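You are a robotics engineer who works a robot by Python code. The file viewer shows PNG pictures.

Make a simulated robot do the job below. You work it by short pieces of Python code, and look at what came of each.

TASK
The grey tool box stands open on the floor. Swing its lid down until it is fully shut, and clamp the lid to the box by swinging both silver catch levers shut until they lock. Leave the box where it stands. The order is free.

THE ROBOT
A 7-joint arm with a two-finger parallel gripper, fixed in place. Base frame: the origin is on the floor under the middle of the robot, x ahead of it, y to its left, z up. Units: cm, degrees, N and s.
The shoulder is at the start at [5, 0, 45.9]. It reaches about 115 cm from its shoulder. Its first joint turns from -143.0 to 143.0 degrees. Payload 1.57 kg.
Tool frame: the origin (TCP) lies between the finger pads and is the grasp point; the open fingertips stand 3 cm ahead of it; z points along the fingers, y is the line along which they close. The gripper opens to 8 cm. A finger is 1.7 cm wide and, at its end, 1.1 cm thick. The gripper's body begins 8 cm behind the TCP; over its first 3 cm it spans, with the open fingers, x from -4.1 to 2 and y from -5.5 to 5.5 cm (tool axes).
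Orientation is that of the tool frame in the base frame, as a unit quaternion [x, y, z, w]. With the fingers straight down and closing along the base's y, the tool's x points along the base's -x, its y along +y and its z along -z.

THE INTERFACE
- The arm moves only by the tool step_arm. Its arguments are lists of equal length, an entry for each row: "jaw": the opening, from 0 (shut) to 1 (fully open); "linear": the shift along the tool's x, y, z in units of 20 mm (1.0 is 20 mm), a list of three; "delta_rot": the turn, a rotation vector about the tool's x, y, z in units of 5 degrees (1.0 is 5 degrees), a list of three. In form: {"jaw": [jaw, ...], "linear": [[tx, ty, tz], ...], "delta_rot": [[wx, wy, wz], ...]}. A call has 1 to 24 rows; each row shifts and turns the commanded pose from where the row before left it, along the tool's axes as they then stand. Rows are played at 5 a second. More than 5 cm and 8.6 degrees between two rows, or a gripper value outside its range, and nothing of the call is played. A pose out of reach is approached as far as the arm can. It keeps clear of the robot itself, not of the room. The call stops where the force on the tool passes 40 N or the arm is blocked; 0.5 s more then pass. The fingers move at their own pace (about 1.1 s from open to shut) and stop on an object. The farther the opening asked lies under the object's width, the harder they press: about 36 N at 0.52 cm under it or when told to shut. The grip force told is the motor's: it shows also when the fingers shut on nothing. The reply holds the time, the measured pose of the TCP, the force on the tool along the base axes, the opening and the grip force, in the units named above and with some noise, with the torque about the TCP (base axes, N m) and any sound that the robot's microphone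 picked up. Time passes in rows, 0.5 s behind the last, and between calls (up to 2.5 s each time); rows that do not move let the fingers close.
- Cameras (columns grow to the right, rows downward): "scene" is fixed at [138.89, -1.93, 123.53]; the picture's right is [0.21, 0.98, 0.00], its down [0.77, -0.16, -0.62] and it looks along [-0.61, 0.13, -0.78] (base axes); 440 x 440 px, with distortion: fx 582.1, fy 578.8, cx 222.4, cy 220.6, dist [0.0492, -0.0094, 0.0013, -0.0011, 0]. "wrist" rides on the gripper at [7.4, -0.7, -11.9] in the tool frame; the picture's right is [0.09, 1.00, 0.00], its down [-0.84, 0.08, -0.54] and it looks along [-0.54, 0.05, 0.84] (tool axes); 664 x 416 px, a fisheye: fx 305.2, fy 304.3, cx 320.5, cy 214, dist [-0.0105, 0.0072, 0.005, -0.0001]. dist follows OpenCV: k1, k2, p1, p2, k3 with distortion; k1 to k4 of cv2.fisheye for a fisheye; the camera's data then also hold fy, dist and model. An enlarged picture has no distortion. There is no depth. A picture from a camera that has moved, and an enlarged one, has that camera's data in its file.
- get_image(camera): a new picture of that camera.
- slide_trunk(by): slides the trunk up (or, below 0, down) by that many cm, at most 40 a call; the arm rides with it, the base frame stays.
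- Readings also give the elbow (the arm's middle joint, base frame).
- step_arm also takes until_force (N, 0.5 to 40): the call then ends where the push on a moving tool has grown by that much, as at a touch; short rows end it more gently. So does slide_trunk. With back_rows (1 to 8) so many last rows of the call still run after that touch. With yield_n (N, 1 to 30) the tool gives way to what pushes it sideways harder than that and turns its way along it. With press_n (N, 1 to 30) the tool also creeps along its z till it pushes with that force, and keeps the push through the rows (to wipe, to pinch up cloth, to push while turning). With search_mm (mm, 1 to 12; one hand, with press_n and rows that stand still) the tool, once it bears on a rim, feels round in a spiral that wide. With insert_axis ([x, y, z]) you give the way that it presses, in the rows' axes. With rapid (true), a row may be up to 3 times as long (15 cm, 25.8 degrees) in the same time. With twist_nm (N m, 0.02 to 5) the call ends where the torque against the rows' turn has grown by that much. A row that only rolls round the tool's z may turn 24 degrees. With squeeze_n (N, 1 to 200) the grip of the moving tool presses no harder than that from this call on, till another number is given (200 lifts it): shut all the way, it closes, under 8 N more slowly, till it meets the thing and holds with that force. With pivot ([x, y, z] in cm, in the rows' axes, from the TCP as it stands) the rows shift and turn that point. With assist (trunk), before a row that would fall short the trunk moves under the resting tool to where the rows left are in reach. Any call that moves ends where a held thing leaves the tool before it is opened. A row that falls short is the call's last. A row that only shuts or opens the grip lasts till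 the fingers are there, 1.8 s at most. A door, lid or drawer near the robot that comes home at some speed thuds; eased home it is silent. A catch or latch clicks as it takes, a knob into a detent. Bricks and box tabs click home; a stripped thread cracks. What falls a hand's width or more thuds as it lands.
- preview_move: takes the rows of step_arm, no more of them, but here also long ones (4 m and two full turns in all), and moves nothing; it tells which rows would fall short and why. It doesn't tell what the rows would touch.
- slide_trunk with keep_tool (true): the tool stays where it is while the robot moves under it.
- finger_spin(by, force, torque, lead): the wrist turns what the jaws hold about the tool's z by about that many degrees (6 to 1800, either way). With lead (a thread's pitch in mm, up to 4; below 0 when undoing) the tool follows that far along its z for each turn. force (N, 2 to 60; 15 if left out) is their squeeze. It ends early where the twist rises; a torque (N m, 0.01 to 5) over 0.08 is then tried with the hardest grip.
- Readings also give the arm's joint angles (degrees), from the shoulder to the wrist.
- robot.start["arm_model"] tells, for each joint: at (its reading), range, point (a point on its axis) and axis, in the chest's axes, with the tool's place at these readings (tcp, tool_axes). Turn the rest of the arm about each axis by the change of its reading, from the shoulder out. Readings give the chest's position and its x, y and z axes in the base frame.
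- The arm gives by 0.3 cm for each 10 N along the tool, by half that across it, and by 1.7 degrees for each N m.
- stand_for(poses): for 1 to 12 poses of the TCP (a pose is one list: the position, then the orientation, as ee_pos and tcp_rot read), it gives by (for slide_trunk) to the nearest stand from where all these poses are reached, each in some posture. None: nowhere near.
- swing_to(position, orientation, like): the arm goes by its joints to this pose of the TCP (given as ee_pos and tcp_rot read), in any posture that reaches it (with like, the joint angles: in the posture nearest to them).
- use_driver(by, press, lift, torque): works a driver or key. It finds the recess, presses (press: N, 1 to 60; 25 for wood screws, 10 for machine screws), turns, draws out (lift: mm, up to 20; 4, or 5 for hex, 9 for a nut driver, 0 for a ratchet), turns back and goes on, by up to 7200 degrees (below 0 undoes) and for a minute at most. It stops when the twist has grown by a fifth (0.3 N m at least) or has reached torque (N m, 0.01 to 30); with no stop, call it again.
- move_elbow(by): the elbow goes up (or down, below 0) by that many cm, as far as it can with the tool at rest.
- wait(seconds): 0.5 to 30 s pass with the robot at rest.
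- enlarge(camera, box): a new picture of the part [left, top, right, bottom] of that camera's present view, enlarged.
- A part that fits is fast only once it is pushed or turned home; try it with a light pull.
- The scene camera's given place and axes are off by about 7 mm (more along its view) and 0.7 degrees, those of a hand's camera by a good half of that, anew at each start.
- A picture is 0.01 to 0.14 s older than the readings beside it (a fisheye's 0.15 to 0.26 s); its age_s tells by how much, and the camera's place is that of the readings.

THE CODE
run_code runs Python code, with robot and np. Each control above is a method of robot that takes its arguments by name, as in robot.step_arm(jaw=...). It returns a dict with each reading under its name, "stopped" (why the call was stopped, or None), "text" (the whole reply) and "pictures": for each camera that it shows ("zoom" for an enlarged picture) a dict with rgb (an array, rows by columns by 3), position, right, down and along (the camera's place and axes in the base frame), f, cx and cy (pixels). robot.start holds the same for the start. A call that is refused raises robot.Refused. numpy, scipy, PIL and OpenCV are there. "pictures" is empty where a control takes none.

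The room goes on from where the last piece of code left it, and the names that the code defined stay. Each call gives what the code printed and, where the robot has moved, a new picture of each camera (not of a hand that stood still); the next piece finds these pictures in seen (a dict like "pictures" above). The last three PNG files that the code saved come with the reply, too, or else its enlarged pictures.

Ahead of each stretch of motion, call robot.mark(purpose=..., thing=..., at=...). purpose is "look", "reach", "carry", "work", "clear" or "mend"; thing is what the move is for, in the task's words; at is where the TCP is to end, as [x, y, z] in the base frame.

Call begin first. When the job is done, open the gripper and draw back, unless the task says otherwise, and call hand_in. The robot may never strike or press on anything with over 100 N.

Request:
begin()

```text
The code runs in /workdir/runs/start0.
t: 0.0
ee_pos: [55.34, 38.39, 47.05]
tcp_rot: [0.001, 1.0, -0.001, -0.001]
force: [-0.5, -0.6, 0.2]
ft_torque: [0.04, -0.01, -0.01]
opening: 8.0
finger_force: 0.1
joint angles: [-31.3, 16.0, -4.9, 15.8, 7.1, 22.8, 36.1]
elbow: [38.39, 26.15, 85.3]
trunk travel left (down, up): [-17.9, 3.1]
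chest position: [-0.04, 0.1, 54.34]
chest axes: [[1.0, -0.0002, -0.002], [0.0002, 1.0, -0.003], [0.002, 0.003, 1.0]]
at 0 s; pictures: scene, wrist
```

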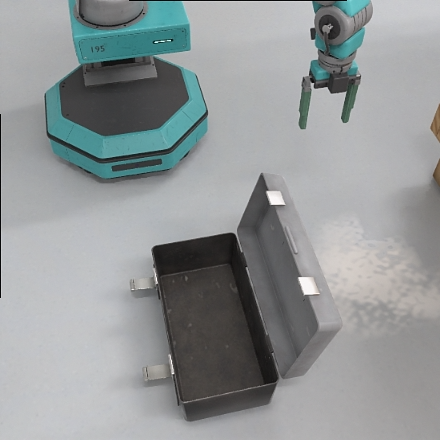

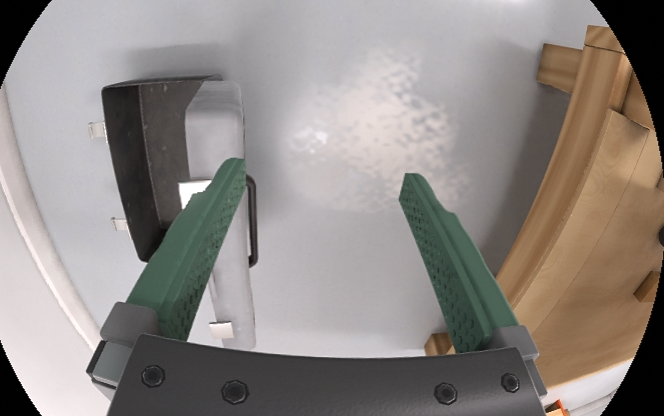

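```python
print(robot.start.keys())
for k,v in robot.start['pictures'].items():
    print(k,{a:(b if a!='rgb' else b.shape) for a,b in v.items()})
print(robot.start['arm_model'])
from PIL import Image
def sv(p,n): Image.fromarray(np.asarray(p['rgb']).astype(np.uint8)).save(n)
Z={}
for n,b in dict(a=[110,160,370,420],b=[115,255,190,330],c=[125,335,200,410]).items():
    r=robot.enlarge(camera='scene',box=b); Z[n]=r['pictures']['zoom']; sv(Z[n],f'z{n}.png')
    print({a:(b if a!='rgb' else b.shape) for a,b in Z[n].items()})
```

```text
dict_keys(['stopped', 'text', 't', 'ee_pos', 'tcp_rot', 'force', 'ft_torque', 'opening', 'finger_force', 'joint angles', 'elbow', 'trunk travel left (down, up)', 'chest position', 'chest axes', 'pictures', 'arm_model'])
scene {'position': array([138.89,  -1.93, 123.53]), 'right': array([0.2097, 0.9778, 0.    ]), 'down': array([ 0.7652, -0.1641, -0.6226]), 'along': array([-0.6087,  0.1306, -0.7826]), 'f': 582.1, 'cx': 222.4, 'cy': 220.6, 'fy': 578.8, 'dist': array([ 0.0492, -0.0094,  0.0013, -0.0011,  0.    ]), 'model': 'radial', 'age_s': 0.074, 'rgb': (440, 440, 3)}
wrist {'position': array([47.96, 37.87, 58.87]), 'right': array([-0.0914,  0.9958, -0.0023]), 'down': array([0.8374, 0.0782, 0.5411]), 'along': array([ 0.539 ,  0.0475, -0.841 ]), 'f': 305.2, 'cx': 320.5, 'cy': 214.0, 'fy': 304.3, 'dist': array([-0.0105,  0.0072,  0.005 , -0.0001]), 'model': 'fisheye', 'age_s': 0.235, 'rgb': (416, 664, 3)}
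{'at': [-31.29, 16.03, -4.94, 15.78, 7.13, 22.8, 36.07], 'range': [[-141.0, 141.0], [-24.0, 37.0], [-36.0, 36.0], [-17.0, 37.0], [-164.0, 164.0], [-39.0, 39.0], [-172.0, 172.0]], 'point': [[4.91, -0.14, -8.46], [9.82, 2.82, 13.07], [18.62, 8.87, 22.71], [38.39, 25.92, 31.14], [43.81, 29.87, 28.53], [55.01, 38.07, 14.61], [55.03, 38.1, 8.61]], 'axis': [[0.002, 0.003, -1.0], [-1.5583, 2.5635, 0.0045], [1.1449, 0.6985, -1.4837], [-2.4825, 3.1033, -0.4545], [0.7528, 0.5491, -0.363], [-1.7658, 2.4253, 0.0063], [0.003, 0.0048, -1.0]], 'slides': [False, False, False, False, False, False, False], 'tcp': [55.08, 38.17, -6.89], 'tool_axes': [[-1.0, 0.0002, -0.003], [0.0002, 1.0, 0.0048], [0.003, 0.0048, -1.0]]}
{'position': array([138.89,  -1.93, 123.53]), 'right': array([0.2097, 0.9778, 0.    ]), 'down': array([ 0.7652, -0.1641, -0.6226]), 'along': array([-0.6087,  0.1306, -0.7826]), 'f': 985.1, 'cx': 190.2, 'cy': 103.0, 'age_s': 0.074, 'rgb': (440, 440, 3)}
{'position': array([138.89,  -1.93, 123.53]), 'right': array([0.2097, 0.9778, 0.    ]), 'down': array([ 0.7652, -0.1641, -0.6226]), 'along': array([-0.6087,  0.1306, -0.7826]), 'f': 3405.8, 'cx': 627.9, 'cy': -201.8, 'age_s': 0.074, 'rgb': (440, 440, 3)}
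{'position': array([138.89,  -1.93, 123.53]), 'right': array([0.2097, 0.9778, 0.    ]), 'down': array([ 0.7652, -0.1641, -0.6226]), 'along': array([-0.6087,  0.1306, -0.7826]), 'f': 3427.5, 'cx': 570.5, 'cy': -674.4, 'age_s': 0.074, 'rgb': (440, 440, 3)}
at 0 s; pictures: za.png, zb.png, zc.png
```

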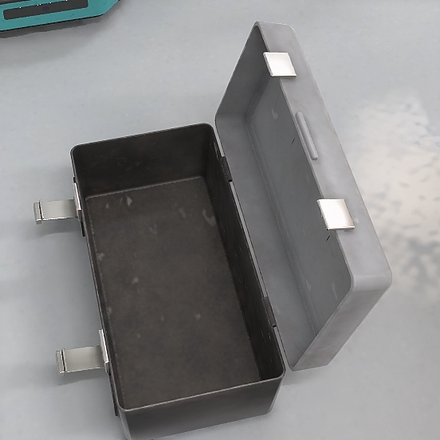

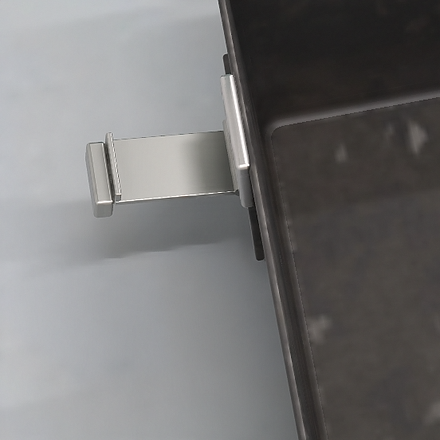

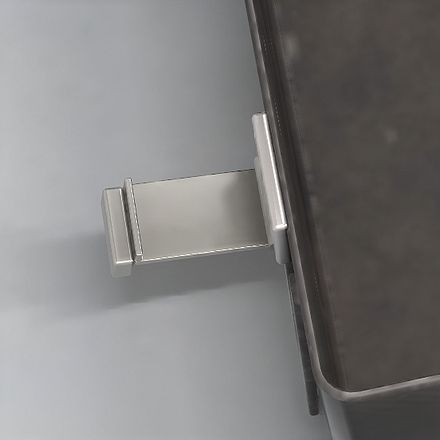

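```python
for n,c,b in [('d','scene',[230,165,330,265]),('e','scene',[255,260,355,360]),('f','wrist',[70,60,290,360])]:
    r=robot.enlarge(camera=c,box=b); Z[n]=r['pictures']['zoom']; sv(Z[n],f'z{n}.png')
    print({a:(b if a!='rgb' else b.shape) for a,b in Z[n].items()})
```

```text
{'position': array([138.89,  -1.93, 123.53]), 'right': array([0.2097, 0.9778, 0.    ]), 'down': array([ 0.7652, -0.1641, -0.6226]), 'along': array([-0.6087,  0.1306, -0.7826]), 'f': 2548.3, 'cx': -31.9, 'cy': 244.5, 'age_s': 0.074, 'rgb': (440, 440, 3)}
{'position': array([138.89,  -1.93, 123.53]), 'right': array([0.2097, 0.9778, 0.    ]), 'down': array([ 0.7652, -0.1641, -0.6226]), 'along': array([-0.6087,  0.1306, -0.7826]), 'f': 2558.4, 'cx': -142.2, 'cy': -173.8, 'age_s': 0.074, 'rgb': (440, 440, 3)}
{'position': array([47.96, 37.87, 58.87]), 'right': array([-0.0914,  0.9958, -0.0023]), 'down': array([0.8374, 0.0782, 0.5411]), 'along': array([ 0.539 ,  0.0475, -0.841 ]), 'f': 453.9, 'cx': 632.8, 'cy': 343.0, 'age_s': 0.235, 'rgb': (664, 664, 3)}
at 0 s; pictures: zd.png, ze.png, zf.png
```

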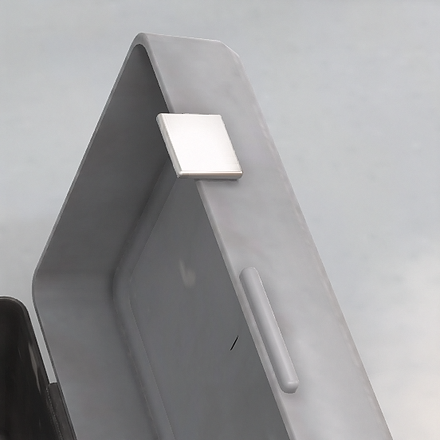

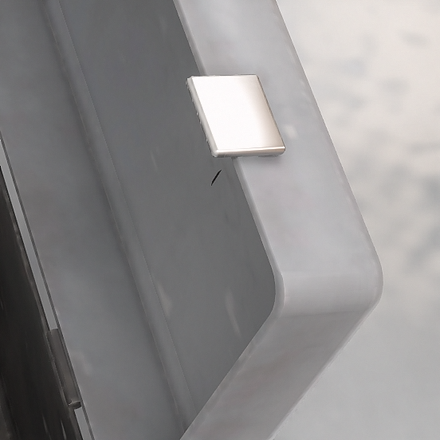

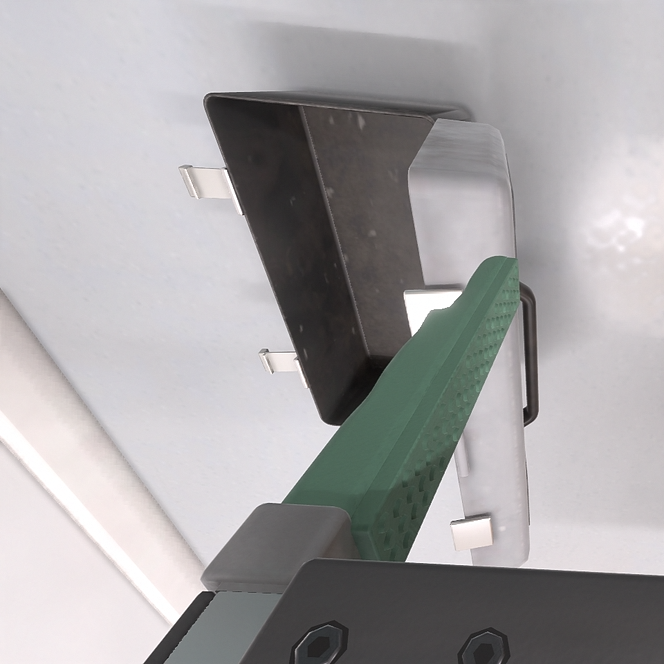

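```python
for n,c,b in [('g','scene',[170,325,290,435]),('h','wrist',[75,105,135,155]),('i','wrist',[95,200,155,250])]:
    r=robot.enlarge(camera=c,box=b); Z[n]=r['pictures']['zoom']; sv(Z[n],f'z{n}.png')
    print({a:(b if a!='rgb' else b.shape) for a,b in Z[n].items()})
```

```text
{'position': array([138.89,  -1.93, 123.53]), 'right': array([0.2097, 0.9778, 0.    ]), 'down': array([ 0.7652, -0.1641, -0.6226]), 'along': array([-0.6087,  0.1306, -0.7826]), 'f': 2140.2, 'cx': 191.8, 'cy': -365.8, 'age_s': 0.074, 'rgb': (440, 440, 3)}
{'position': array([47.96, 37.87, 58.87]), 'right': array([-0.0914,  0.9958, -0.0023]), 'down': array([0.8374, 0.0782, 0.5411]), 'along': array([ 0.539 ,  0.0475, -0.841 ]), 'f': 1660.6, 'cx': 1841.3, 'cy': 929.4, 'age_s': 0.235, 'rgb': (664, 664, 3)}
{'position': array([47.96, 37.87, 58.87]), 'right': array([-0.0914,  0.9958, -0.0023]), 'down': array([0.8374, 0.0782, 0.5411]), 'along': array([ 0.539 ,  0.0475, -0.841 ]), 'f': 2102.1, 'cx': 1934.6, 'cy': 237.0, 'age_s': 0.235, 'rgb': (664, 664, 3)}
at 0 s; pictures: zg.png, zh.png, zi.png
```

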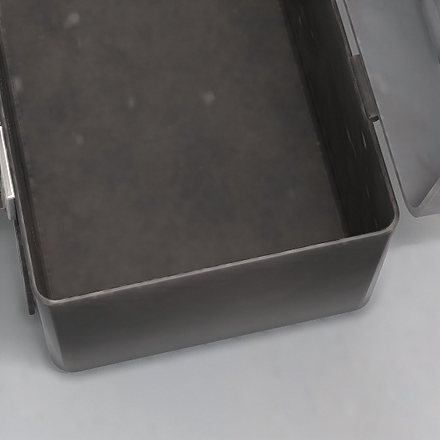

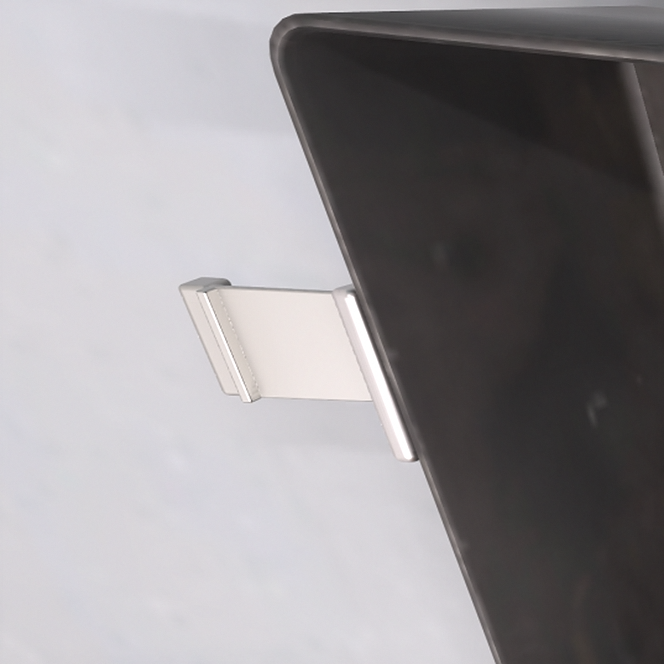

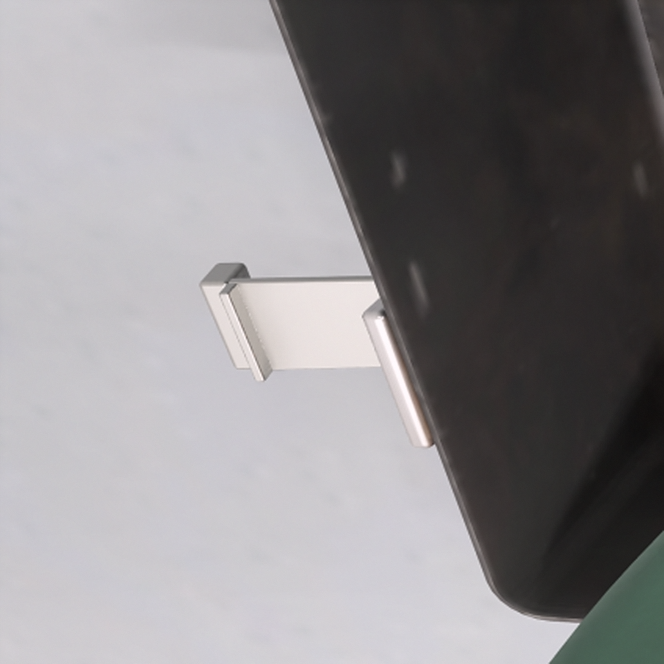

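```python
import cv2
from scipy.spatial.transform import Rotation as R
np.set_printoptions(precision=2,suppress=True)
def ray(p,uv):
    u,v=uv
    if 'model' in p:
        K=np.array([[p['f'],0,p['cx']],[0,p['fy'],p['cy']],[0,0,1.]])
        pts=np.array([[[u,v]]],float)
        if p['model']=='fisheye': q=cv2.fisheye.undistortPoints(pts,K,np.array(p['dist']))[0,0]
        else: q=cv2.undistortPoints(pts,K,np.array(p['dist']))[0,0]
    else: q=((u-p['cx'])/p['f'],(v-p['cy'])/p['f'])
    d=q[0]*np.array(p['right'])+q[1]*np.array(p['down'])+np.array(p['along'])
    return np.array(p['position'],float),d/np.linalg.norm(d)
def tri(*obs):
    A=np.zeros((3,3));b=np.zeros(3);rs=[ray(*o) for o in obs]
    for o,d in rs:
        M=np.eye(3)-np.outer(d,d);A+=M;b+=M@o
    x=np.linalg.solve(A,b)
    return x,[round(float(np.linalg.norm(np.cross(x-o,d))),2) for o,d in rs]
def onz(p,uv,z):
    o,d=ray(p,uv);return o+d*(z-o[2])/d[2]
def proj(p,X):
    X=np.atleast_2d(X)-p['position']
    c=np.stack([X@p['right'],X@p['down'],X@p['along']],1)
    if 'model' in p:
        K=np.array([[p['f'],0,p['cx']],[0,p['fy'],p['cy']],[0,0,1.]])
        if p['model']=='fisheye': return cv2.fisheye.projectPoints(c[None],np.zeros(3),np.zeros(3),K,np.array(p['dist']))[0][0]
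        return cv2.projectPoints(c,np.zeros(3),np.zeros(3),K,np.array(p['dist']))[0][:,0]
    return np.stack([p['f']*c[:,0]/c[:,2]+p['cx'],p['f']*c[:,1]/c[:,2]+p['cy']],1)
print('L1 hook a',tri((Z['b'],(108,133)),(Z['h'],(203,291))))
print('L1 hook b',tri((Z['b'],(118,196)),(Z['h'],(248,402))))
print('L1 tip a',tri((Z['b'],(87,144)),(Z['h'],(181,286))))
print('L1 plate a',tri((Z['b'],(229,75)),(Z['h'],(346,292))))
print('L1 plate b',tri((Z['b'],(245,167)),(Z['h'],(408,461))))
print('L2 hook a',tri((Z['c'],(128,178)),(Z['i'],(224,293))))
print('L2 hook b',tri((Z['c'],(138,256)),(Z['i'],(261,381))))
print('L2 plate a',tri((Z['c'],(260,114)),(Z['i'],(374,316))))
print('L2 plate b',tri((Z['c'],(281,228)),(Z['i'],(426,447))))
print('corner front near robot',tri((Z['a'],(71,149)),(Z['h'],(279,22))))
print('keeper1 a',tri((Z['d'],(158,114)),(Z['f'],(404,291))))
print('keeper2 a',tri((Z['e'],(190,77)),(Z['f'],(451,524))))
print('keeper2 b',tri((Z['e'],(257,75)),(Z['f'],(490,518))))
print('keeper2 c',tri((Z['e'],(285,148)),(Z['f'],(493,544))))
print('keeper2 d',tri((Z['e'],(217,151)),(Z['f'],(456,551))))
print('floor',onz(Z['g'],(70,372),0),onz(Z['g'],(360,310),0))
```

```text
L1 hook a (array([62.48, -6.85,  9.97]), [0.34, 0.34])
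L1 hook b (array([65.54, -6.81, 10.07]), [0.34, 0.34])
L1 tip a (array([62.52, -7.75,  9.57]), [0.37, 0.37])
L1 plate a (array([61.73, -1.76, 11.32]), [0.3, 0.3])
L1 plate b (array([66.29, -1.72, 11.51]), [0.24, 0.24])
L2 hook a (array([85.16, -6.43, 10.67]), [0.15, 0.15])
L2 hook b (array([88.15, -6.44, 10.73]), [0.1, 0.1])
L2 plate a (array([84.47, -1.46, 12.05]), [0.05, 0.05])
L2 plate b (array([88.9 , -1.36, 12.16]), [0.01, 0.01])
corner front near robot (array([55.28, -1.5 , 10.53]), [0.33, 0.33])
keeper1 a (array([62.25, 24.  , 32.34]), [0.25, 0.25])
keeper2 a (array([84.92, 24.34, 33.36]), [0.49, 0.49])
keeper2 b (array([84.88, 27.5 , 32.49]), [0.59, 0.59])
keeper2 c (array([88.62, 27.52, 32.63]), [0.61, 0.61])
keeper2 d (array([88.7 , 24.37, 33.55]), [0.53, 0.53])
floor [94.69  0.35  0.  ] [94.66 17.7   0.  ]
at 0 s; pictures: none, as the robot has not moved
```

```python
for n,c,b in [('j','scene',[290,65,365,140]),('k','scene',[205,215,280,290]),('l','scene',[245,335,320,410])]:
    r=robot.enlarge(camera=c,box=b); Z[n]=r['pictures']['zoom']
    Image.fromarray(np.asarray(Z[n]['rgb']).astype(np.uint8)).resize((880,880),Image.BICUBIC).save(f'z{n}.png')
p0=np.array(robot.start['ee_pos'])
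print(proj(Z['j'],[p0+[0,-4,-3],p0+[0,4,-3],p0+[0.85,-4,-3],p0+[0.85,-5.1,-3],p0+[0.85,4,-3],p0+[0.85,5.1,-3]])*2)
```

```text
[[253.22 646.13]
 [692.41 581.27]
 [268.16 678.7 ]
 [206.91 687.79]
 [709.14 613.26]
 [769.17 604.36]]
at 0 s; pictures: zj.png, zk.png, zl.png
```

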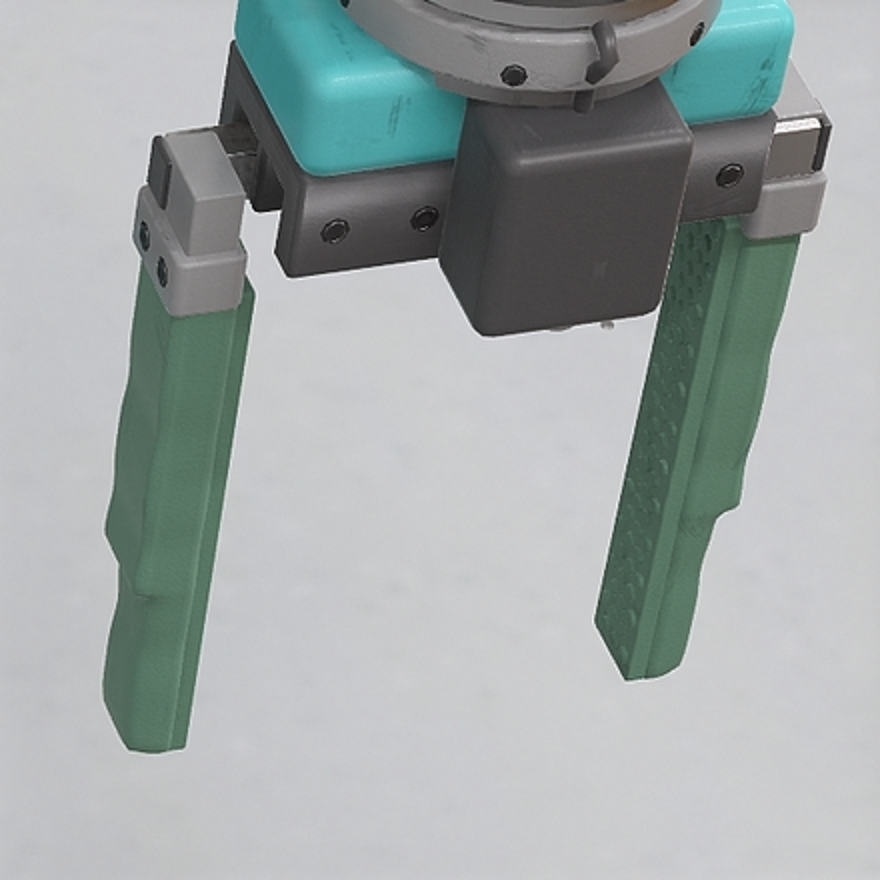

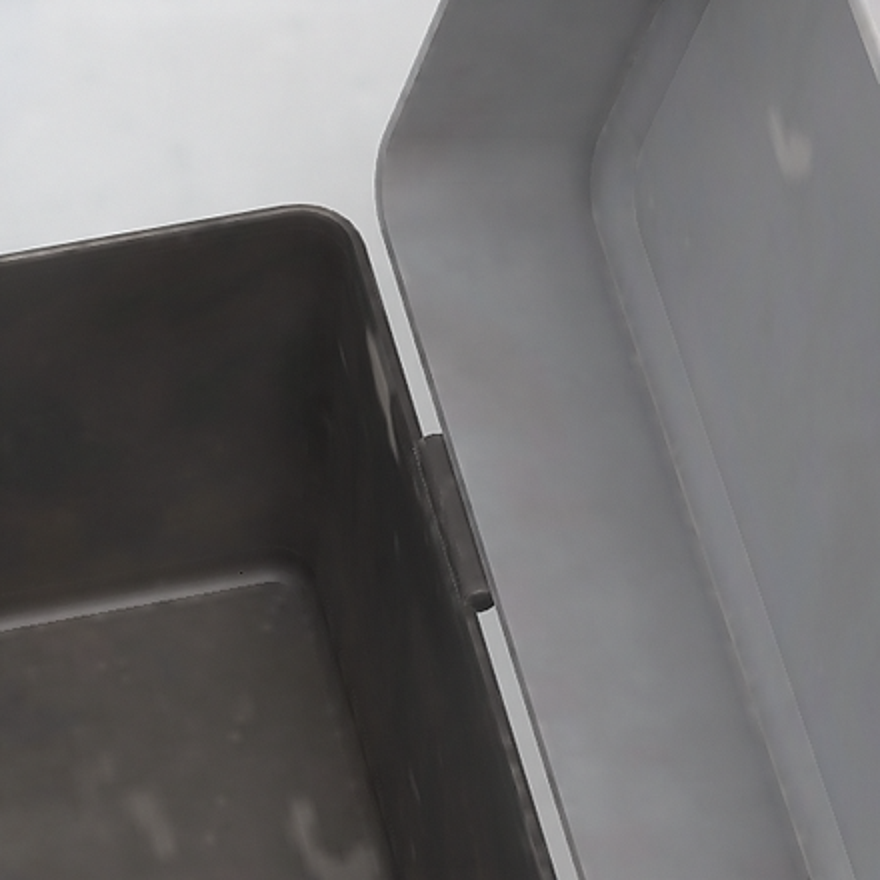

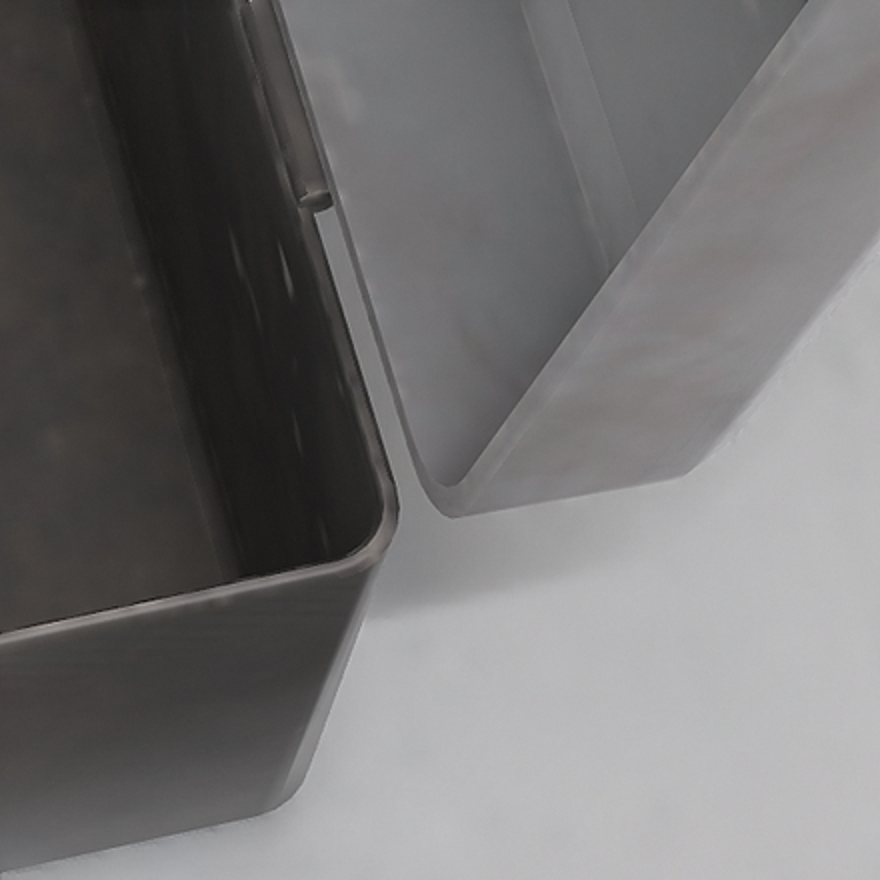

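```python
for n,c,b in [('m','wrist',[205,140,275,210]),('n','wrist',[380,155,450,225]),('o','wrist',[170,60,270,200])]:
    r=robot.enlarge(camera=c,box=b); Z[n]=r['pictures']['zoom']; sv(Z[n],f'z{n}.png')
R0=R.from_quat(robot.start['tcp_rot'])
for n,s in (('m',-1),('n',1)):
    print(proj(Z[n],p0+R0.apply([[0.85,4*s,3],[-0.85,4*s,3],[0.85,5.1*s,3]])))
```

```text
[[390.01 228.52]
 [401.22 463.47]
 [215.52 213.33]]
[[120.33 207.58]
 [ 65.09 431.25]
 [285.13 221.93]]
at 0 s; pictures: zm.png, zn.png, zo.png
```

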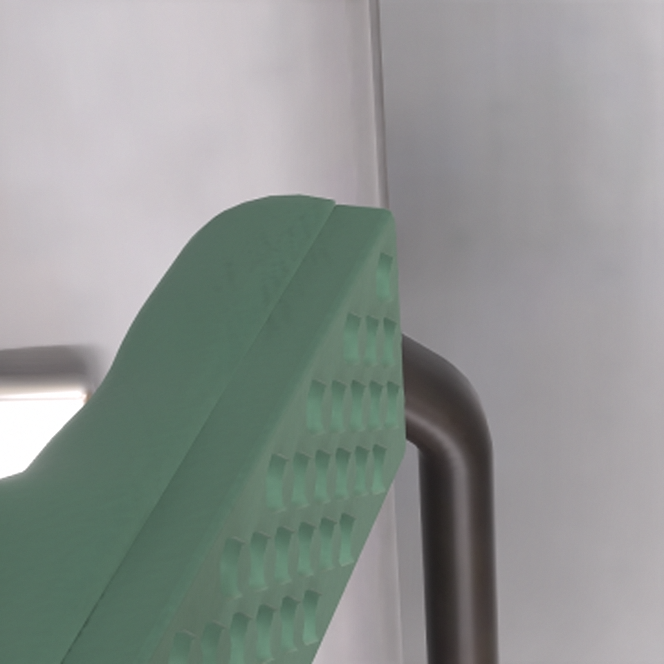

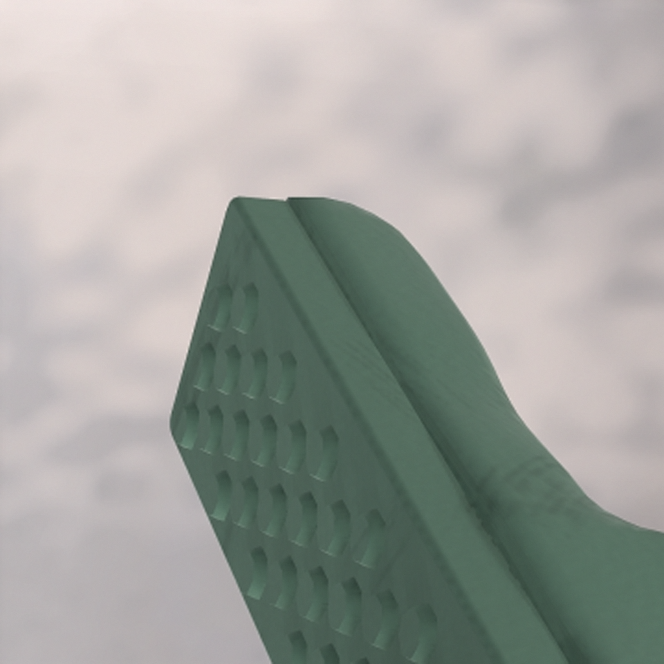

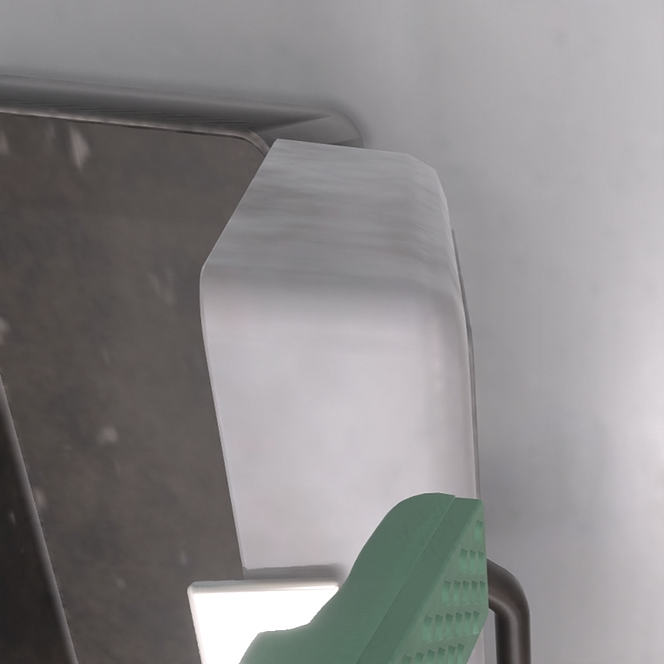

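```python
W0=robot.start['pictures']['wrist'];S0=robot.start['pictures']['scene']
print(proj(W0,p0+R0.apply([[0.85,-4,3],[-0.85,-4,3],[0.85,4,3],[-0.85,4,3]])))
for n,uv in (('m',(392,209)),('m',(405,450)),('n',(234,197)),('n',(170,428))):
    o,d=ray(Z[n],uv); print(proj(W0,o+d*15), R0.inv().apply(onz(Z[n],uv,p0[2]-3)-p0), Z[n]['f'],Z[n]['cx'],Z[n]['cy'])
print(R0.inv().apply(W0['position']-p0))
```

```text
[[245.09 161.22]
 [245.78 188.96]
 [392.71 173.74]
 [386.65 200.41]]
[[245.38 158.93]] [ 0.98 -3.98  3.01] 2477.0 1021.9 672.1
[[246.24 187.34]] [-0.75 -3.97  3.01] 2477.0 1021.9 672.1
[[405.65 172.82]] [1.   4.72 2.99] 2477.0 -481.0 543.8
[[398.82 200.12]] [-0.75  4.71  2.99] 2477.0 -481.0 543.8
[  7.4   -0.56 -11.8 ]
at 0 s; pictures: none, as the robot has not moved
```

```python
from scipy.optimize import least_squares
def corr(p,c):
    # c: offset in camera axes (3), rotvec in camera axes deg (3)
    M=np.stack([p['right'],p['down'],p['along']],1)
    q=dict(p);q['position']=np.array(p['position'])+M@c[:3]
    M2=M@R.from_rotvec(np.radians(c[3:])).as_matrix()
    q['right'],q['down'],q['along']=M2.T
    return q
def iswrist(p): return p['rgb'].shape[1]==664
init=dict(x0=75,y0=-1,yaw=0,L=40,W=20,H=12,s=11.3,hw=1.5,vh=-5.5,zh=10,pw=2.2,vp=-.3,zp=11.5,kw=1.9,vk1=25,zk1=33,vk2=28,zk2=32,vhi=20.5,zhi=12,uh1=-9,uh2=13,fw=0.8,vt=-6.5,zt=9.5)
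names=list(init)
def B2W(m,P):
    return R.from_euler('z',m['yaw'],degrees=True).apply(P)+[m['x0'],m['y0'],0]
PT=[('b',(108,133),'-s-hw,vh,zh'),('h',(203,291),'-s-hw,vh,zh'),('b',(118,196),'-s+hw,vh,zh'),('h',(248,402),'-s+hw,vh,zh'),
('c',(128,178),'s-hw,vh,zh'),('i',(224,293),'s-hw,vh,zh'),('c',(138,256),'s+hw,vh,zh'),('i',(261,381),'s+hw,vh,zh'),
('b',(229,75),'-s-pw,vp,zp'),('h',(346,292),'-s-pw,vp,zp'),('b',(245,167),'-s+pw,vp,zp'),('h',(408,461),'-s+pw,vp,zp'),
('c',(260,114),'s-pw,vp,zp'),('i',(374,316),'s-pw,vp,zp'),('c',(281,228),'s+pw,vp,zp'),('i',(426,447),'s+pw,vp,zp'),
('d',(158,114),'-s-kw,vk1,zk1'),('o',(189,585),'-s-kw,vk1,zk1'),('d',(220,115),'-s-kw,vk2,zk2'),('o',(339,584),'-s-kw,vk2,zk2'),
('d',(181,172),'-s+kw,vk1,zk1'),('d',(242,172),'-s+kw,vk2,zk2'),
('e',(190,77),'s-kw,vk1,zk1'),('f',(451,524),'s-kw,vk1,zk1'),('e',(257,75),'s-kw,vk2,zk2'),('f',(490,518),'s-kw,vk2,zk2'),
('e',(285,148),'s+kw,vk2,zk2'),('f',(493,544),'s+kw,vk2,zk2'),('e',(217,151),'s+kw,vk1,zk1'),('f',(456,551),'s+kw,vk1,zk1'),
('b',(87,144),'-s-hw,vt,zt'),('h',(181,286),'-s-hw,vt,zt'),('c',(103,189),'s-hw,vt,zt'),('i',(201,284),'s-hw,vt,zt'),
('k',(240,301),'uh1,vhi,zhi'),('l',(158,101),'uh2,vhi,zhi')]
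LN=[('g',(120,290),'L/2,0,H','L/2,W,H'),('g',(300,251),'L/2,0,H','L/2,W,H'),('l',(100,299),'L/2,0,H','L/2,W,H'),('c',(400,389),'L/2,0,H','L/2,W,H'),
('g',(120,362),'L/2,0,0','L/2,W,0'),('l',(50,423),'L/2,0,0','L/2,W,0'),
('k',(50,118),'-L/2,0,H','-L/2,W,H'),('h',(500,30),'-L/2,0,H','-L/2,W,H'),('o',(100,116),'-L/2,0,H','-L/2,W,H'),
('o',(100,83),'-L/2,0,0','-L/2,W,0'),
('b',(283,350),'-L/2,0,H','L/2,0,H'),('c',(254,50),'-L/2,0,H','L/2,0,H'),('h',(322,200),'-L/2,0,H','L/2,0,H'),('h',(472,600),'-L/2,0,H','L/2,0,H'),('i',(308,100),'-L/2,0,H','L/2,0,H'),('i',(474,550),'-L/2,0,H','L/2,0,H'),
('k',(196,165),'-L/2,W,H','L/2,W,H'),('k',(266,400),'-L/2,W,H','L/2,W,H'),('l',(186,200),'-L/2,W,H','L/2,W,H')]
FT=[('j',(93,374),'-fw,-4,3'),('j',(314,340),'-fw,4,3'),('j',(297.5,311),'fw,4,3'),
('m',(392,209),'fw,-4,3'),('m',(405,450),'-fw,-4,3'),('n',(234,197),'fw,4,3'),('n',(170,428),'-fw,4,3')]
FT=[f+((p0,R0),) for f in FT]
def res(x,show=False):
    cs,cw=x[:6],x[6:12];m=dict(zip(names,x[12:]))
    cam={n:corr(Z[n],cw if iswrist(Z[n]) else cs) for n in Z}
    ev=lambda e:np.array(eval(e,{},m),float)
    r=[]
    def pr(n,uv,X,sig):
        p=cam[n];dist=(X-p['position'])@p['along']
        e=(proj(p,X)[0]-uv)/p['f']*dist
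        if show and np.abs(e).max()>0.1:print(n,uv,e)
        r.extend(e/sig)
    for n,uv,e in PT: pr(n,uv,B2W(m,ev(e)),0.08)
    for n,uv,e,(pp,RR) in FT: pr(n,uv,pp+RR.apply(ev(e)),0.08)
    for n,uv,a,b in LN:
        o,d=ray(cam[n],uv);A=B2W(m,ev(a));Bq=B2W(m,ev(b));nn=np.cross(d,Bq-A);nn/=np.linalg.norm(nn)
        e=(A-o)@nn;r.append(e/0.1)
        if show and abs(e)>0.1:print('ln',n,uv,e)
    r.extend(cs/[.7,.7,1.5,.7,.7,.7]);r.extend(cw/[.4,.4,1.,.4,.4,.4]);r.append((m['zhi']-m['H'])/0.1)
    return np.array(r)
sol=least_squares(res,np.r_[np.zeros(12),list(init.values())],loss='soft_l1')
res(sol.x,True);cs,cw=sol.x[:6],sol.x[6:12];m=dict(zip(names,sol.x[12:]))
sd=np.sqrt(np.diag(np.linalg.inv(sol.jac.T@sol.jac)))
print(cs,cw);print({k:(round(float(v),2),round(float(s),2)) for (k,v),s in zip(m.items(),sd[12:])})
```

```text
o (339, 584) [-0.05 -0.14]
j (93, 374) [ 0.18 -0.1 ]
ln l (50, 423) 0.14288718217212887
ln h (500, 30) 0.1658690525413318
ln o (100, 83) -0.2725058374104134
[-0.12 -0.4  -3.    0.1   0.42 -0.01] [-0.44  0.    1.13  0.24  0.37  0.02]
{'x0': (75.29, 0.26), 'y0': (-0.74, 0.49), 'yaw': (0.4, 0.29), 'L': (40.12, 0.38), 'W': (21.08, 0.19), 'H': (11.34, 0.28), 's': (11.3, 0.1), 'hw': (1.5, 0.03), 'vh': (-5.28, 0.09), 'zh': (10.05, 0.31), 'pw': (2.24, 0.04), 'vp': (-0.16, 0.08), 'zp': (11.54, 0.29), 'kw': (1.89, 0.04), 'vk1': (25.77, 0.31), 'zk1': (33.09, 0.13), 'vk2': (28.93, 0.32), 'zk2': (32.25, 0.14), 'vhi': (21.19, 0.19), 'zhi': (11.34, 0.3), 'uh1': (-9.36, 0.15), 'uh2': (13.27, 0.17), 'fw': (0.81, 0.04), 'vt': (-6.19, 0.1), 'zt': (9.63, 0.31)}
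at 0 s; pictures: none, as the robot has not moved
```

```python
r=robot.enlarge(camera='wrist',box=[195,165,305,275]); Z['p']=r['pictures']['zoom']; sv(Z['p'],'zp.png')
C=lambda p:corr(p,cw if iswrist(p) else cs)
def W2B(m,X): return R.from_euler('z',-m['yaw'],degrees=True).apply(np.array(X)-[m['x0'],m['y0'],0])
def lid2W(m,u,a,b,th):
    t=np.radians(th)
    return B2W(m,[u,m['vhi']-a*np.cos(t)+b*np.sin(t),m['zhi']+a*np.sin(t)+b*np.cos(t)])
def W2lid(m,X,th):
    t=np.radians(th);u,v,z=W2B(m,X);v-=m['vhi'];z-=m['zhi']
    return np.array([u,-v*np.cos(t)+z*np.sin(t),v*np.sin(t)+z*np.cos(t)])
def onlid(p,uv,ax,val,th):
    o,d=ray(C(p),uv);A=W2lid(m,o,th);D=W2lid(m,o+d,th)-A
    return A+D*(val-A[ax])/D[ax]
for th in (103,105):
    print(th,'side rim',onlid(Z['l'],(260,205),0,20,th),onlid(Z['e'],(250,348),0,20,th),'top',onlid(Z['l'],(400,168),0,19.7,th),onlid(Z['e'],(350,335),0,19.7,th))
    print('handle',[onlid(Z['f'],uv,1,10.8,th) for uv in [(530,305),(531,360),(533,410)]])
print('furniture',[onz(C(W0),uv,0) for uv in [(537,82),(425,350)]],onz(C(S0),(433,178),0))
def Rt(psi,yaw=0): # psi: tilt of the approach from vertical; + = hand comes from +y
    return R.from_euler('z',yaw,degrees=True)*R.from_euler('x',-psi,degrees=True)*R.from_quat([0,1,0,0])
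print(Rt(70).apply([0,0,1]))
poses=[]
for th in (104,70,35,0):
    Rr=Rt(th-38);poses.append(list(lid2W(m,0,10.8,8.3,th)-Rr.apply([0,0,1.8]))+list(Rr.as_quat()))
for x in (64,86.6):
    for y,z in ((-12,8.5),(-4,15)):
        poses.append([x,y,z]+list(Rt(-60).as_quat()))
print(np.array(poses))
print(robot.stand_for(poses=[[float(a) for a in p] for p in poses]))
```

```text
103 side rim [20.    5.18  0.16] [20.   17.49  0.56] top [19.7   6.2   5.18] [19.7  17.19  5.55]
handle [array([-5.86, 10.8 ,  7.27]), array([ 0.4 , 10.8 ,  7.16]), array([ 7.02, 10.8 ,  7.17])]
105 side rim [20.    5.18 -0.02] [20.   17.5  -0.05] top [19.7   6.38  4.96] [19.7  17.38  4.94]
handle [array([-5.72, 10.8 ,  6.9 ]), array([ 0.57, 10.8 ,  6.8 ]), array([ 7.23, 10.8 ,  6.8 ])]
furniture [array([46.8 , 85.05, -0.  ]), array([141.85,  85.7 ,   0.  ])] [39.35 83.9   0.  ]
[ 0.   -0.94 -0.34]
[[ 75.07  32.75  20.54   0.     0.84  -0.54   0.  ]
 [ 75.11  25.5   25.85   0.     0.96  -0.28   0.  ]
 [ 75.17  16.26  26.13   0.     1.     0.03   0.  ]
 [ 75.22   8.53  21.05   0.     0.95   0.33   0.  ]
 [ 64.   -12.     8.5    0.     0.87   0.5    0.  ]
 [ 64.    -4.    15.     0.     0.87   0.5    0.  ]
 [ 86.6  -12.     8.5    0.     0.87   0.5    0.  ]
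 [ 86.6   -4.    15.     0.     0.87   0.5    0.  ]]
{'stopped': None, 'text': 'by: None', 'by': None, 'pictures': {}}
at 0 s; pictures: scene, wrist, zp.png
```

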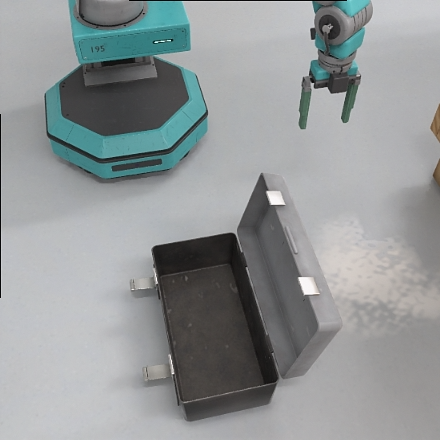

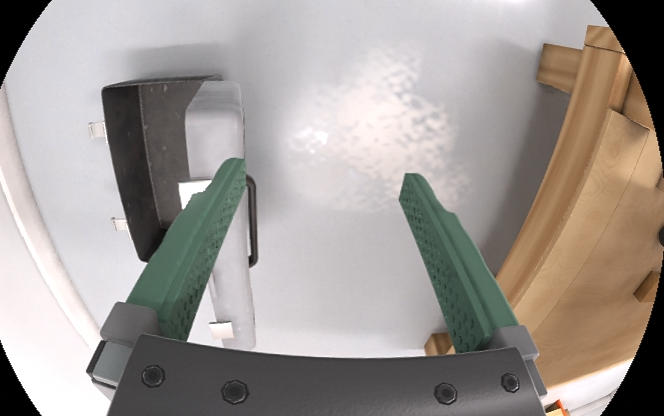

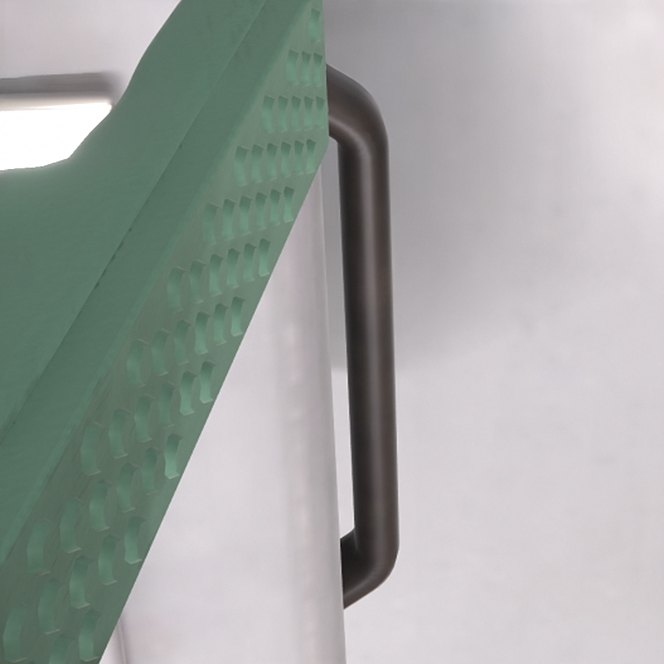

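```python
for p in poses: print(np.array(p),robot.stand_for(poses=[[float(a) for a in p]])['text'])
AM=robot.start['arm_model']
q0=np.array(AM['at']);rng=np.array(AM['range']);PTS=np.array(AM['point']);AX=np.array(AM['axis'])
chest0=np.array(robot.start['chest position']);CA=np.array(robot.start['chest axes']).T
def fk(q,dz=0,full=False):
    Rm=np.eye(3);t=np.zeros(3);js=[]
    for i in range(7):
        js.append(Rm@PTS[i]+t)
        Ri=R.from_rotvec(AX[i]*np.radians(q[i]-q0[i])).as_matrix()
        t=t+Rm@(PTS[i]-Ri@PTS[i]);Rm=Rm@Ri
    p=CA@(Rm@np.array(AM['tcp'])+t)+chest0+[0,0,dz];Ro=CA@Rm@np.array(AM['tool_axes']).T
    if full: return np.array([CA@j+chest0+[0,0,dz] for j in js])
    return p,Ro
def ik(p,Rr,qi,dz=0):
    def f(q):
        pp,Ro=fk(q,dz)
        return np.r_[pp-p,np.degrees((R.from_matrix(Ro)*Rr.inv()).as_rotvec())*0.5,0.003*(q-qi)*np.linalg.norm(AX,axis=1)]
    s=least_squares(f,np.clip(qi,rng[:,0]+.01,rng[:,1]-.01),bounds=(rng[:,0],rng[:,1]))
    return s.x,np.linalg.norm(s.fun[:6])
print(fk(q0),fk(q0,full=True))
for dz in (0,-10,-17):
    q=q0.copy();print(dz)
    for p in poses:
        q,e=ik(np.array(p[:3]),R.from_quat(p[3:]),q,dz);print(q,round(e,2),fk(q,dz,True)[3])
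```

```text
[75.07 32.75 20.54  0.    0.84 -0.54  0.  ] by: None
[75.11 25.5  25.85  0.    0.96 -0.28  0.  ] by: None
[75.17 16.26 26.13  0.    1.    0.03  0.  ] by: 0.0
[75.22  8.53 21.05  0.    0.95  0.33  0.  ] by: 0.0
[ 64.   -12.     8.5    0.     0.87   0.5    0.  ] by: -10.0
[64.   -4.   15.    0.    0.87  0.5   0.  ] by: 0.0
[ 86.6  -12.     8.5    0.     0.87   0.5    0.  ] by: None
[86.6  -4.   15.    0.    0.87  0.5   0.  ] by: None
(array([55.03, 38.24, 47.23]), array([[-1.,  0.,  0.],
       [ 0.,  1.,  0.],
       [-0.,  0., -1.]])) [[ 4.85 -0.07 45.87]
 [ 9.81  2.96 67.38]
 [18.63  9.03 76.99]
 [38.42 26.11 85.33]
 [43.83 30.05 82.69]
 [55.01 38.2  68.73]
 [55.01 38.21 62.73]]
0
[-35.6   32.91  -4.23   1.08 -49.25  33.24  35.51] 18.67 [37.22 28.42 50.54]
[-25.8   30.73  -2.93   0.01 -27.14  31.6   28.82] 7.93 [43.73 22.27 54.87]
[-10.43  30.41  -0.66  -0.47   2.89  29.5   11.76] 1.31 [48.94  9.27 55.52]
[  5.6   33.06   1.73   0.39  37.65  27.83 -13.7 ] 3.16 [47.56 -5.15 50.23]
[ 29.46  37.     2.29   1.99  47.32  30.33 -42.92] 8.4 [ 37.84 -20.28  42.98]
[ 23.27  36.8    2.43   1.2   51.88  31.88 -36.39] 3.15 [ 40.   -16.83  43.33]
[ 21.64  35.25   2.35   1.03  50.47  25.48 -30.87] 22.31 [ 42.2  -16.43  46.09]
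[ 16.61  34.27   2.56   1.21  53.27  26.24 -26.4 ] 18.0 [ 44.43 -13.56  47.91]
-10
[-35.76  30.83  -4.48   1.23 -51.35  35.67  30.66] 15.77 [38.3  29.61 44.68]
[-25.82  28.18  -3.1    0.04 -27.53  34.59  25.52] 5.99 [44.83 22.99 50.16]
[-21.73  27.26   7.29   0.04   0.91  32.47   7.41] 0.0 [49.39 11.55 52.02]
[ 5.33 30.38  2.01  0.41 37.53 31.06 -9.1 ] 0.29 [49.57 -5.38 45.59]
[ 29.6   35.49   2.37   1.06  48.97  34.02 -36.68] 3.73 [ 39.33 -21.33  35.66]
[ 31.89  31.69  -3.37   6.53  51.22  31.01 -38.92] 0.0 [ 44.1  -20.29  42.95]
[ 21.93  33.29   2.52   1.12  51.43  27.91 -26.96] 18.41 [ 43.9  -17.5   39.78]
[ 16.85  32.18   2.71   1.29  54.03  28.63 -21.88] 14.51 [ 46.15 -14.41  41.97]
-17
[-35.81  29.3   -4.66   1.36 -53.1   37.2   26.84] 14.24 [38.89 30.27 40.82]
[-25.79  26.34  -3.23   0.07 -27.99  36.49  22.99] 5.27 [45.24 23.28 47.06]
[-26.64  24.62  10.71   0.87  -2.91  33.76   5.4 ] 0.0 [49.04 12.52 50.31]
[-11.7   27.44  14.07   1.71  33.24  33.28 -12.94] 0.0 [49.71 -2.24 44.36]
[ 29.25  33.81   2.59   1.15  50.08  36.14 -32.95] 0.97 [ 40.89 -22.15  31.78]
[ 25.28  27.07   1.34  11.94  49.6   29.95 -46.45] 0.0 [ 46.66 -20.42  45.54]
[ 22.07  31.82   2.65   1.19  52.23  29.57 -23.83] 16.17 [ 44.96 -18.16  35.67]
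[ 16.94  30.61   2.83   1.35  54.69  30.21 -18.35] 12.6 [ 47.18 -14.9   38.12]
at 0 s; pictures: scene, wrist
```

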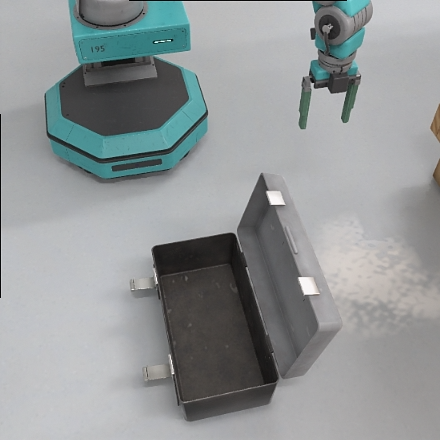

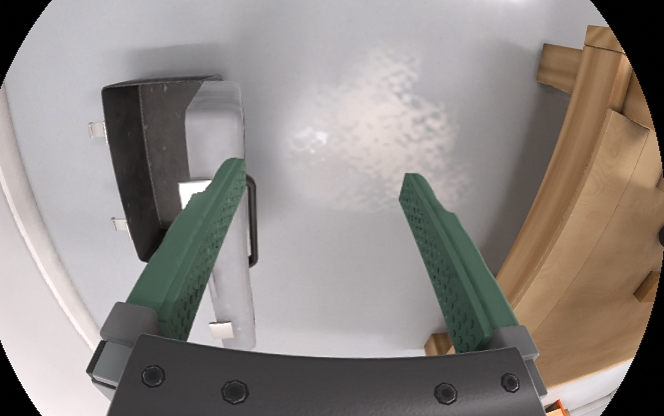

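```python
def Rl(psi,beta,flip=False):
    r=Rt(psi,m['yaw'])*R.from_euler('y',-beta,degrees=True)
    return r*R.from_euler('z',180,degrees=True) if flip else r
print(Rl(0,40).apply([0,0,1]))
for dz in (0,-10,-17):
  for beta in (30,38,45):
    q=q0.copy();print('dz',dz,'beta',beta)
    for th in (105,70,35,0):
        Rr=Rl(th-30,beta);p=lid2W(m,-3,10.8,7.3,th)-Rr.apply([0,0,1.8])
        q,e=ik(p,Rr,q,dz);print('  ',th,q,round(e,2),fk(q,dz,True)[[3,5]].ravel())
```

```text
[ 0.64  0.   -0.77]
dz 0 beta 30
   105 [-39.89  35.38  -5.04   2.51 -71.63  29.43  37.95] 11.04 [32.56 29.64 45.93 51.77 41.59 32.31]
   70 [-35.76  31.94  -1.62   3.32 -50.98  25.03  43.3 ] 0.0 [39.32 27.27 52.43 60.38 36.48 39.43]
   35 [-39.5   25.14  15.59  14.2  -45.     7.24  44.25] 0.0 [46.14 17.91 65.75 60.51 17.44 43.61]
   0 [-13.59  28.58   5.69  16.52 -76.54  -8.22  92.53] 0.0 [50.12  6.42 59.31 60.63 -0.54 36.11]
dz 0 beta 38
   105 [-39.98  35.91  -5.17   2.89 -76.8   28.    40.24] 9.15 [31.97 29.37 44.99 50.92 41.04 30.8 ]
   70 [-47.75  30.89   5.81   7.42 -61.96  20.03  55.96] 0.0 [37.89 29.69 54.58 57.69 35.29 38.04]
   35 [-54.83  26.06  25.58  12.74 -60.89   5.18  54.17] 0.0 [41.97 19.72 62.78 57.82 17.27 41.8 ]
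   0 [-29.52  29.48  17.13  14.96 -73.07  -9.06  85.76] 0.0 [47.4   8.48 57.34 57.93  0.35 34.54]
dz 0 beta 45
   105 [-39.83  36.4   -5.28   3.27 -81.89  26.78  43.03] 7.55 [31.52 28.98 44.14 50.26 40.35 29.41]
   70 [-59.5   32.01  13.16   7.03 -68.66  17.53  59.61] 0.0 [34.9  30.22 52.56 55.57 34.06 36.6 ]
   35 [-65.45  27.99  30.68  10.72 -65.54   3.66  60.51] 0.0 [38.15 21.26 59.21 55.69 17.09 39.92]
   0 [-41.73  31.17  23.72  12.72 -68.46  -9.72  85.63] 0.0 [43.95 10.84 54.48 55.8   1.27 32.9 ]
dz -10 beta 30
   105 [-40.11  33.2   -5.15   2.56 -71.98  31.6   31.96] 7.21 [34.07 31.24 40.   54.24 44.22 28.97]
   70 [-47.54  25.83   7.22   9.75 -56.99  22.46  47.27] 0.0 [40.06 30.04 55.01 60.38 36.48 39.44]
   35 [-44.75  19.66  22.24  16.4  -60.85   9.49  47.43] 0.0 [44.62 15.44 64.6  60.51 17.44 43.61]
   0 [-20.67  23.28  14.23  20.1  -87.27  -7.01  91.62] 0.0 [49.86  4.78 59.62 60.63 -0.54 36.11]
dz -10 beta 38
   105 [-40.32  33.7   -5.24   2.87 -76.31  30.1   33.88] 5.12 [33.55 31.09 39.06 53.52 43.9  27.47]
   70 [-41.08  24.82   1.1   14.47 -67.31  19.47  68.01] 0.01 [40.35 30.42 57.34 57.7  35.29 38.04]
   35 [  0.16  20.08 -26.82  19.35 -40.46   4.57  89.86] 0.01 [41.59 20.69 62.34 57.83 17.27 41.8 ]
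   0 [ 19.49  23.04 -26.34  18.72 -32.42  -7.88  84.42] 0.0 [46.98  6.88 57.65 57.94  0.34 34.54]
dz -10 beta 45
   105 [-40.31  34.16  -5.32   3.19 -80.56  28.8   36.25] 3.33 [33.16 30.84 38.2  52.95 43.41 26.06]
   70 [-25.47  24.57 -13.57  16.45 -66.17  18.71  82.55] 0.01 [39.52 29.83 57.13 55.57 34.07 36.6 ]
   35 [  7.42  19.75 -36.    18.69 -50.31   5.21 111.49] 1.04 [38.23 20.31 59.23 56.59 17.66 40.44]
   0 [ 30.74  22.29 -36.    16.4  -11.69  -6.34  75.29] 0.0 [43.59  5.42 55.94 55.8   1.27 32.91]
dz -17 beta 30
   105 [-40.16  31.54  -5.23   2.61 -72.37  32.94  27.29] 5.05 [35.04 32.19 36.27 55.84 45.79 27.33]
   70 [-45.35  22.46   5.91  12.41 -58.35  22.78  48.74] 0.0 [40.4  29.49 55.22 60.38 36.48 39.44]
   35 [-36.94  16.9   15.75  19.29 -61.68  10.16  54.98] 0.0 [44.72 14.27 64.53 60.51 17.44 43.61]
   0 [-17.22  19.91  12.34  22.44 -87.5   -5.93  92.25] 0.0 [49.31  3.38 59.64 60.63 -0.54 36.11]
dz -17 beta 38
   105 [-40.43  31.98  -5.29   2.87 -76.07  31.41  28.93] 2.82 [34.59 32.15 35.39 55.22 45.64 25.92]
   70 [-37.47  21.72  -2.08  16.36 -63.14  19.76  66.29] 0.01 [40.04 29.99 56.95 57.7  35.29 38.04]
   35 [ -9.09  17.64 -18.11  21.56 -40.03   3.94  79.85] 0.01 [41.99 21.54 62.49 57.82 17.27 41.8 ]
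   0 [  5.25  20.56 -14.16  22.35 -40.58  -9.58  81.04] 0.0 [48.97  8.47 58.   57.94  0.34 34.54]
dz -17 beta 45
   105 [-40.49  32.39  -5.35   3.17 -79.7   30.05  31.04] 0.91 [34.27 32.   34.59 54.75 45.32 24.57]
   70 [-28.14  21.49 -12.25  18.31 -63.52  17.98  79.59] 0.01 [38.58 30.49 56.49 55.57 34.07 36.6 ]
   35 [  2.21  16.42 -33.61  20.59 -32.54   2.94  94.12] 0.01 [37.   22.5  57.77 55.69 17.09 39.92]
   0 [ 22.12  18.83 -34.41  19.94 -16.32  -9.1   87.62] 0.0 [43.03 10.37 54.15 55.8   1.27 32.9 ]
at 0 s; pictures: none, as the robot has not moved
```

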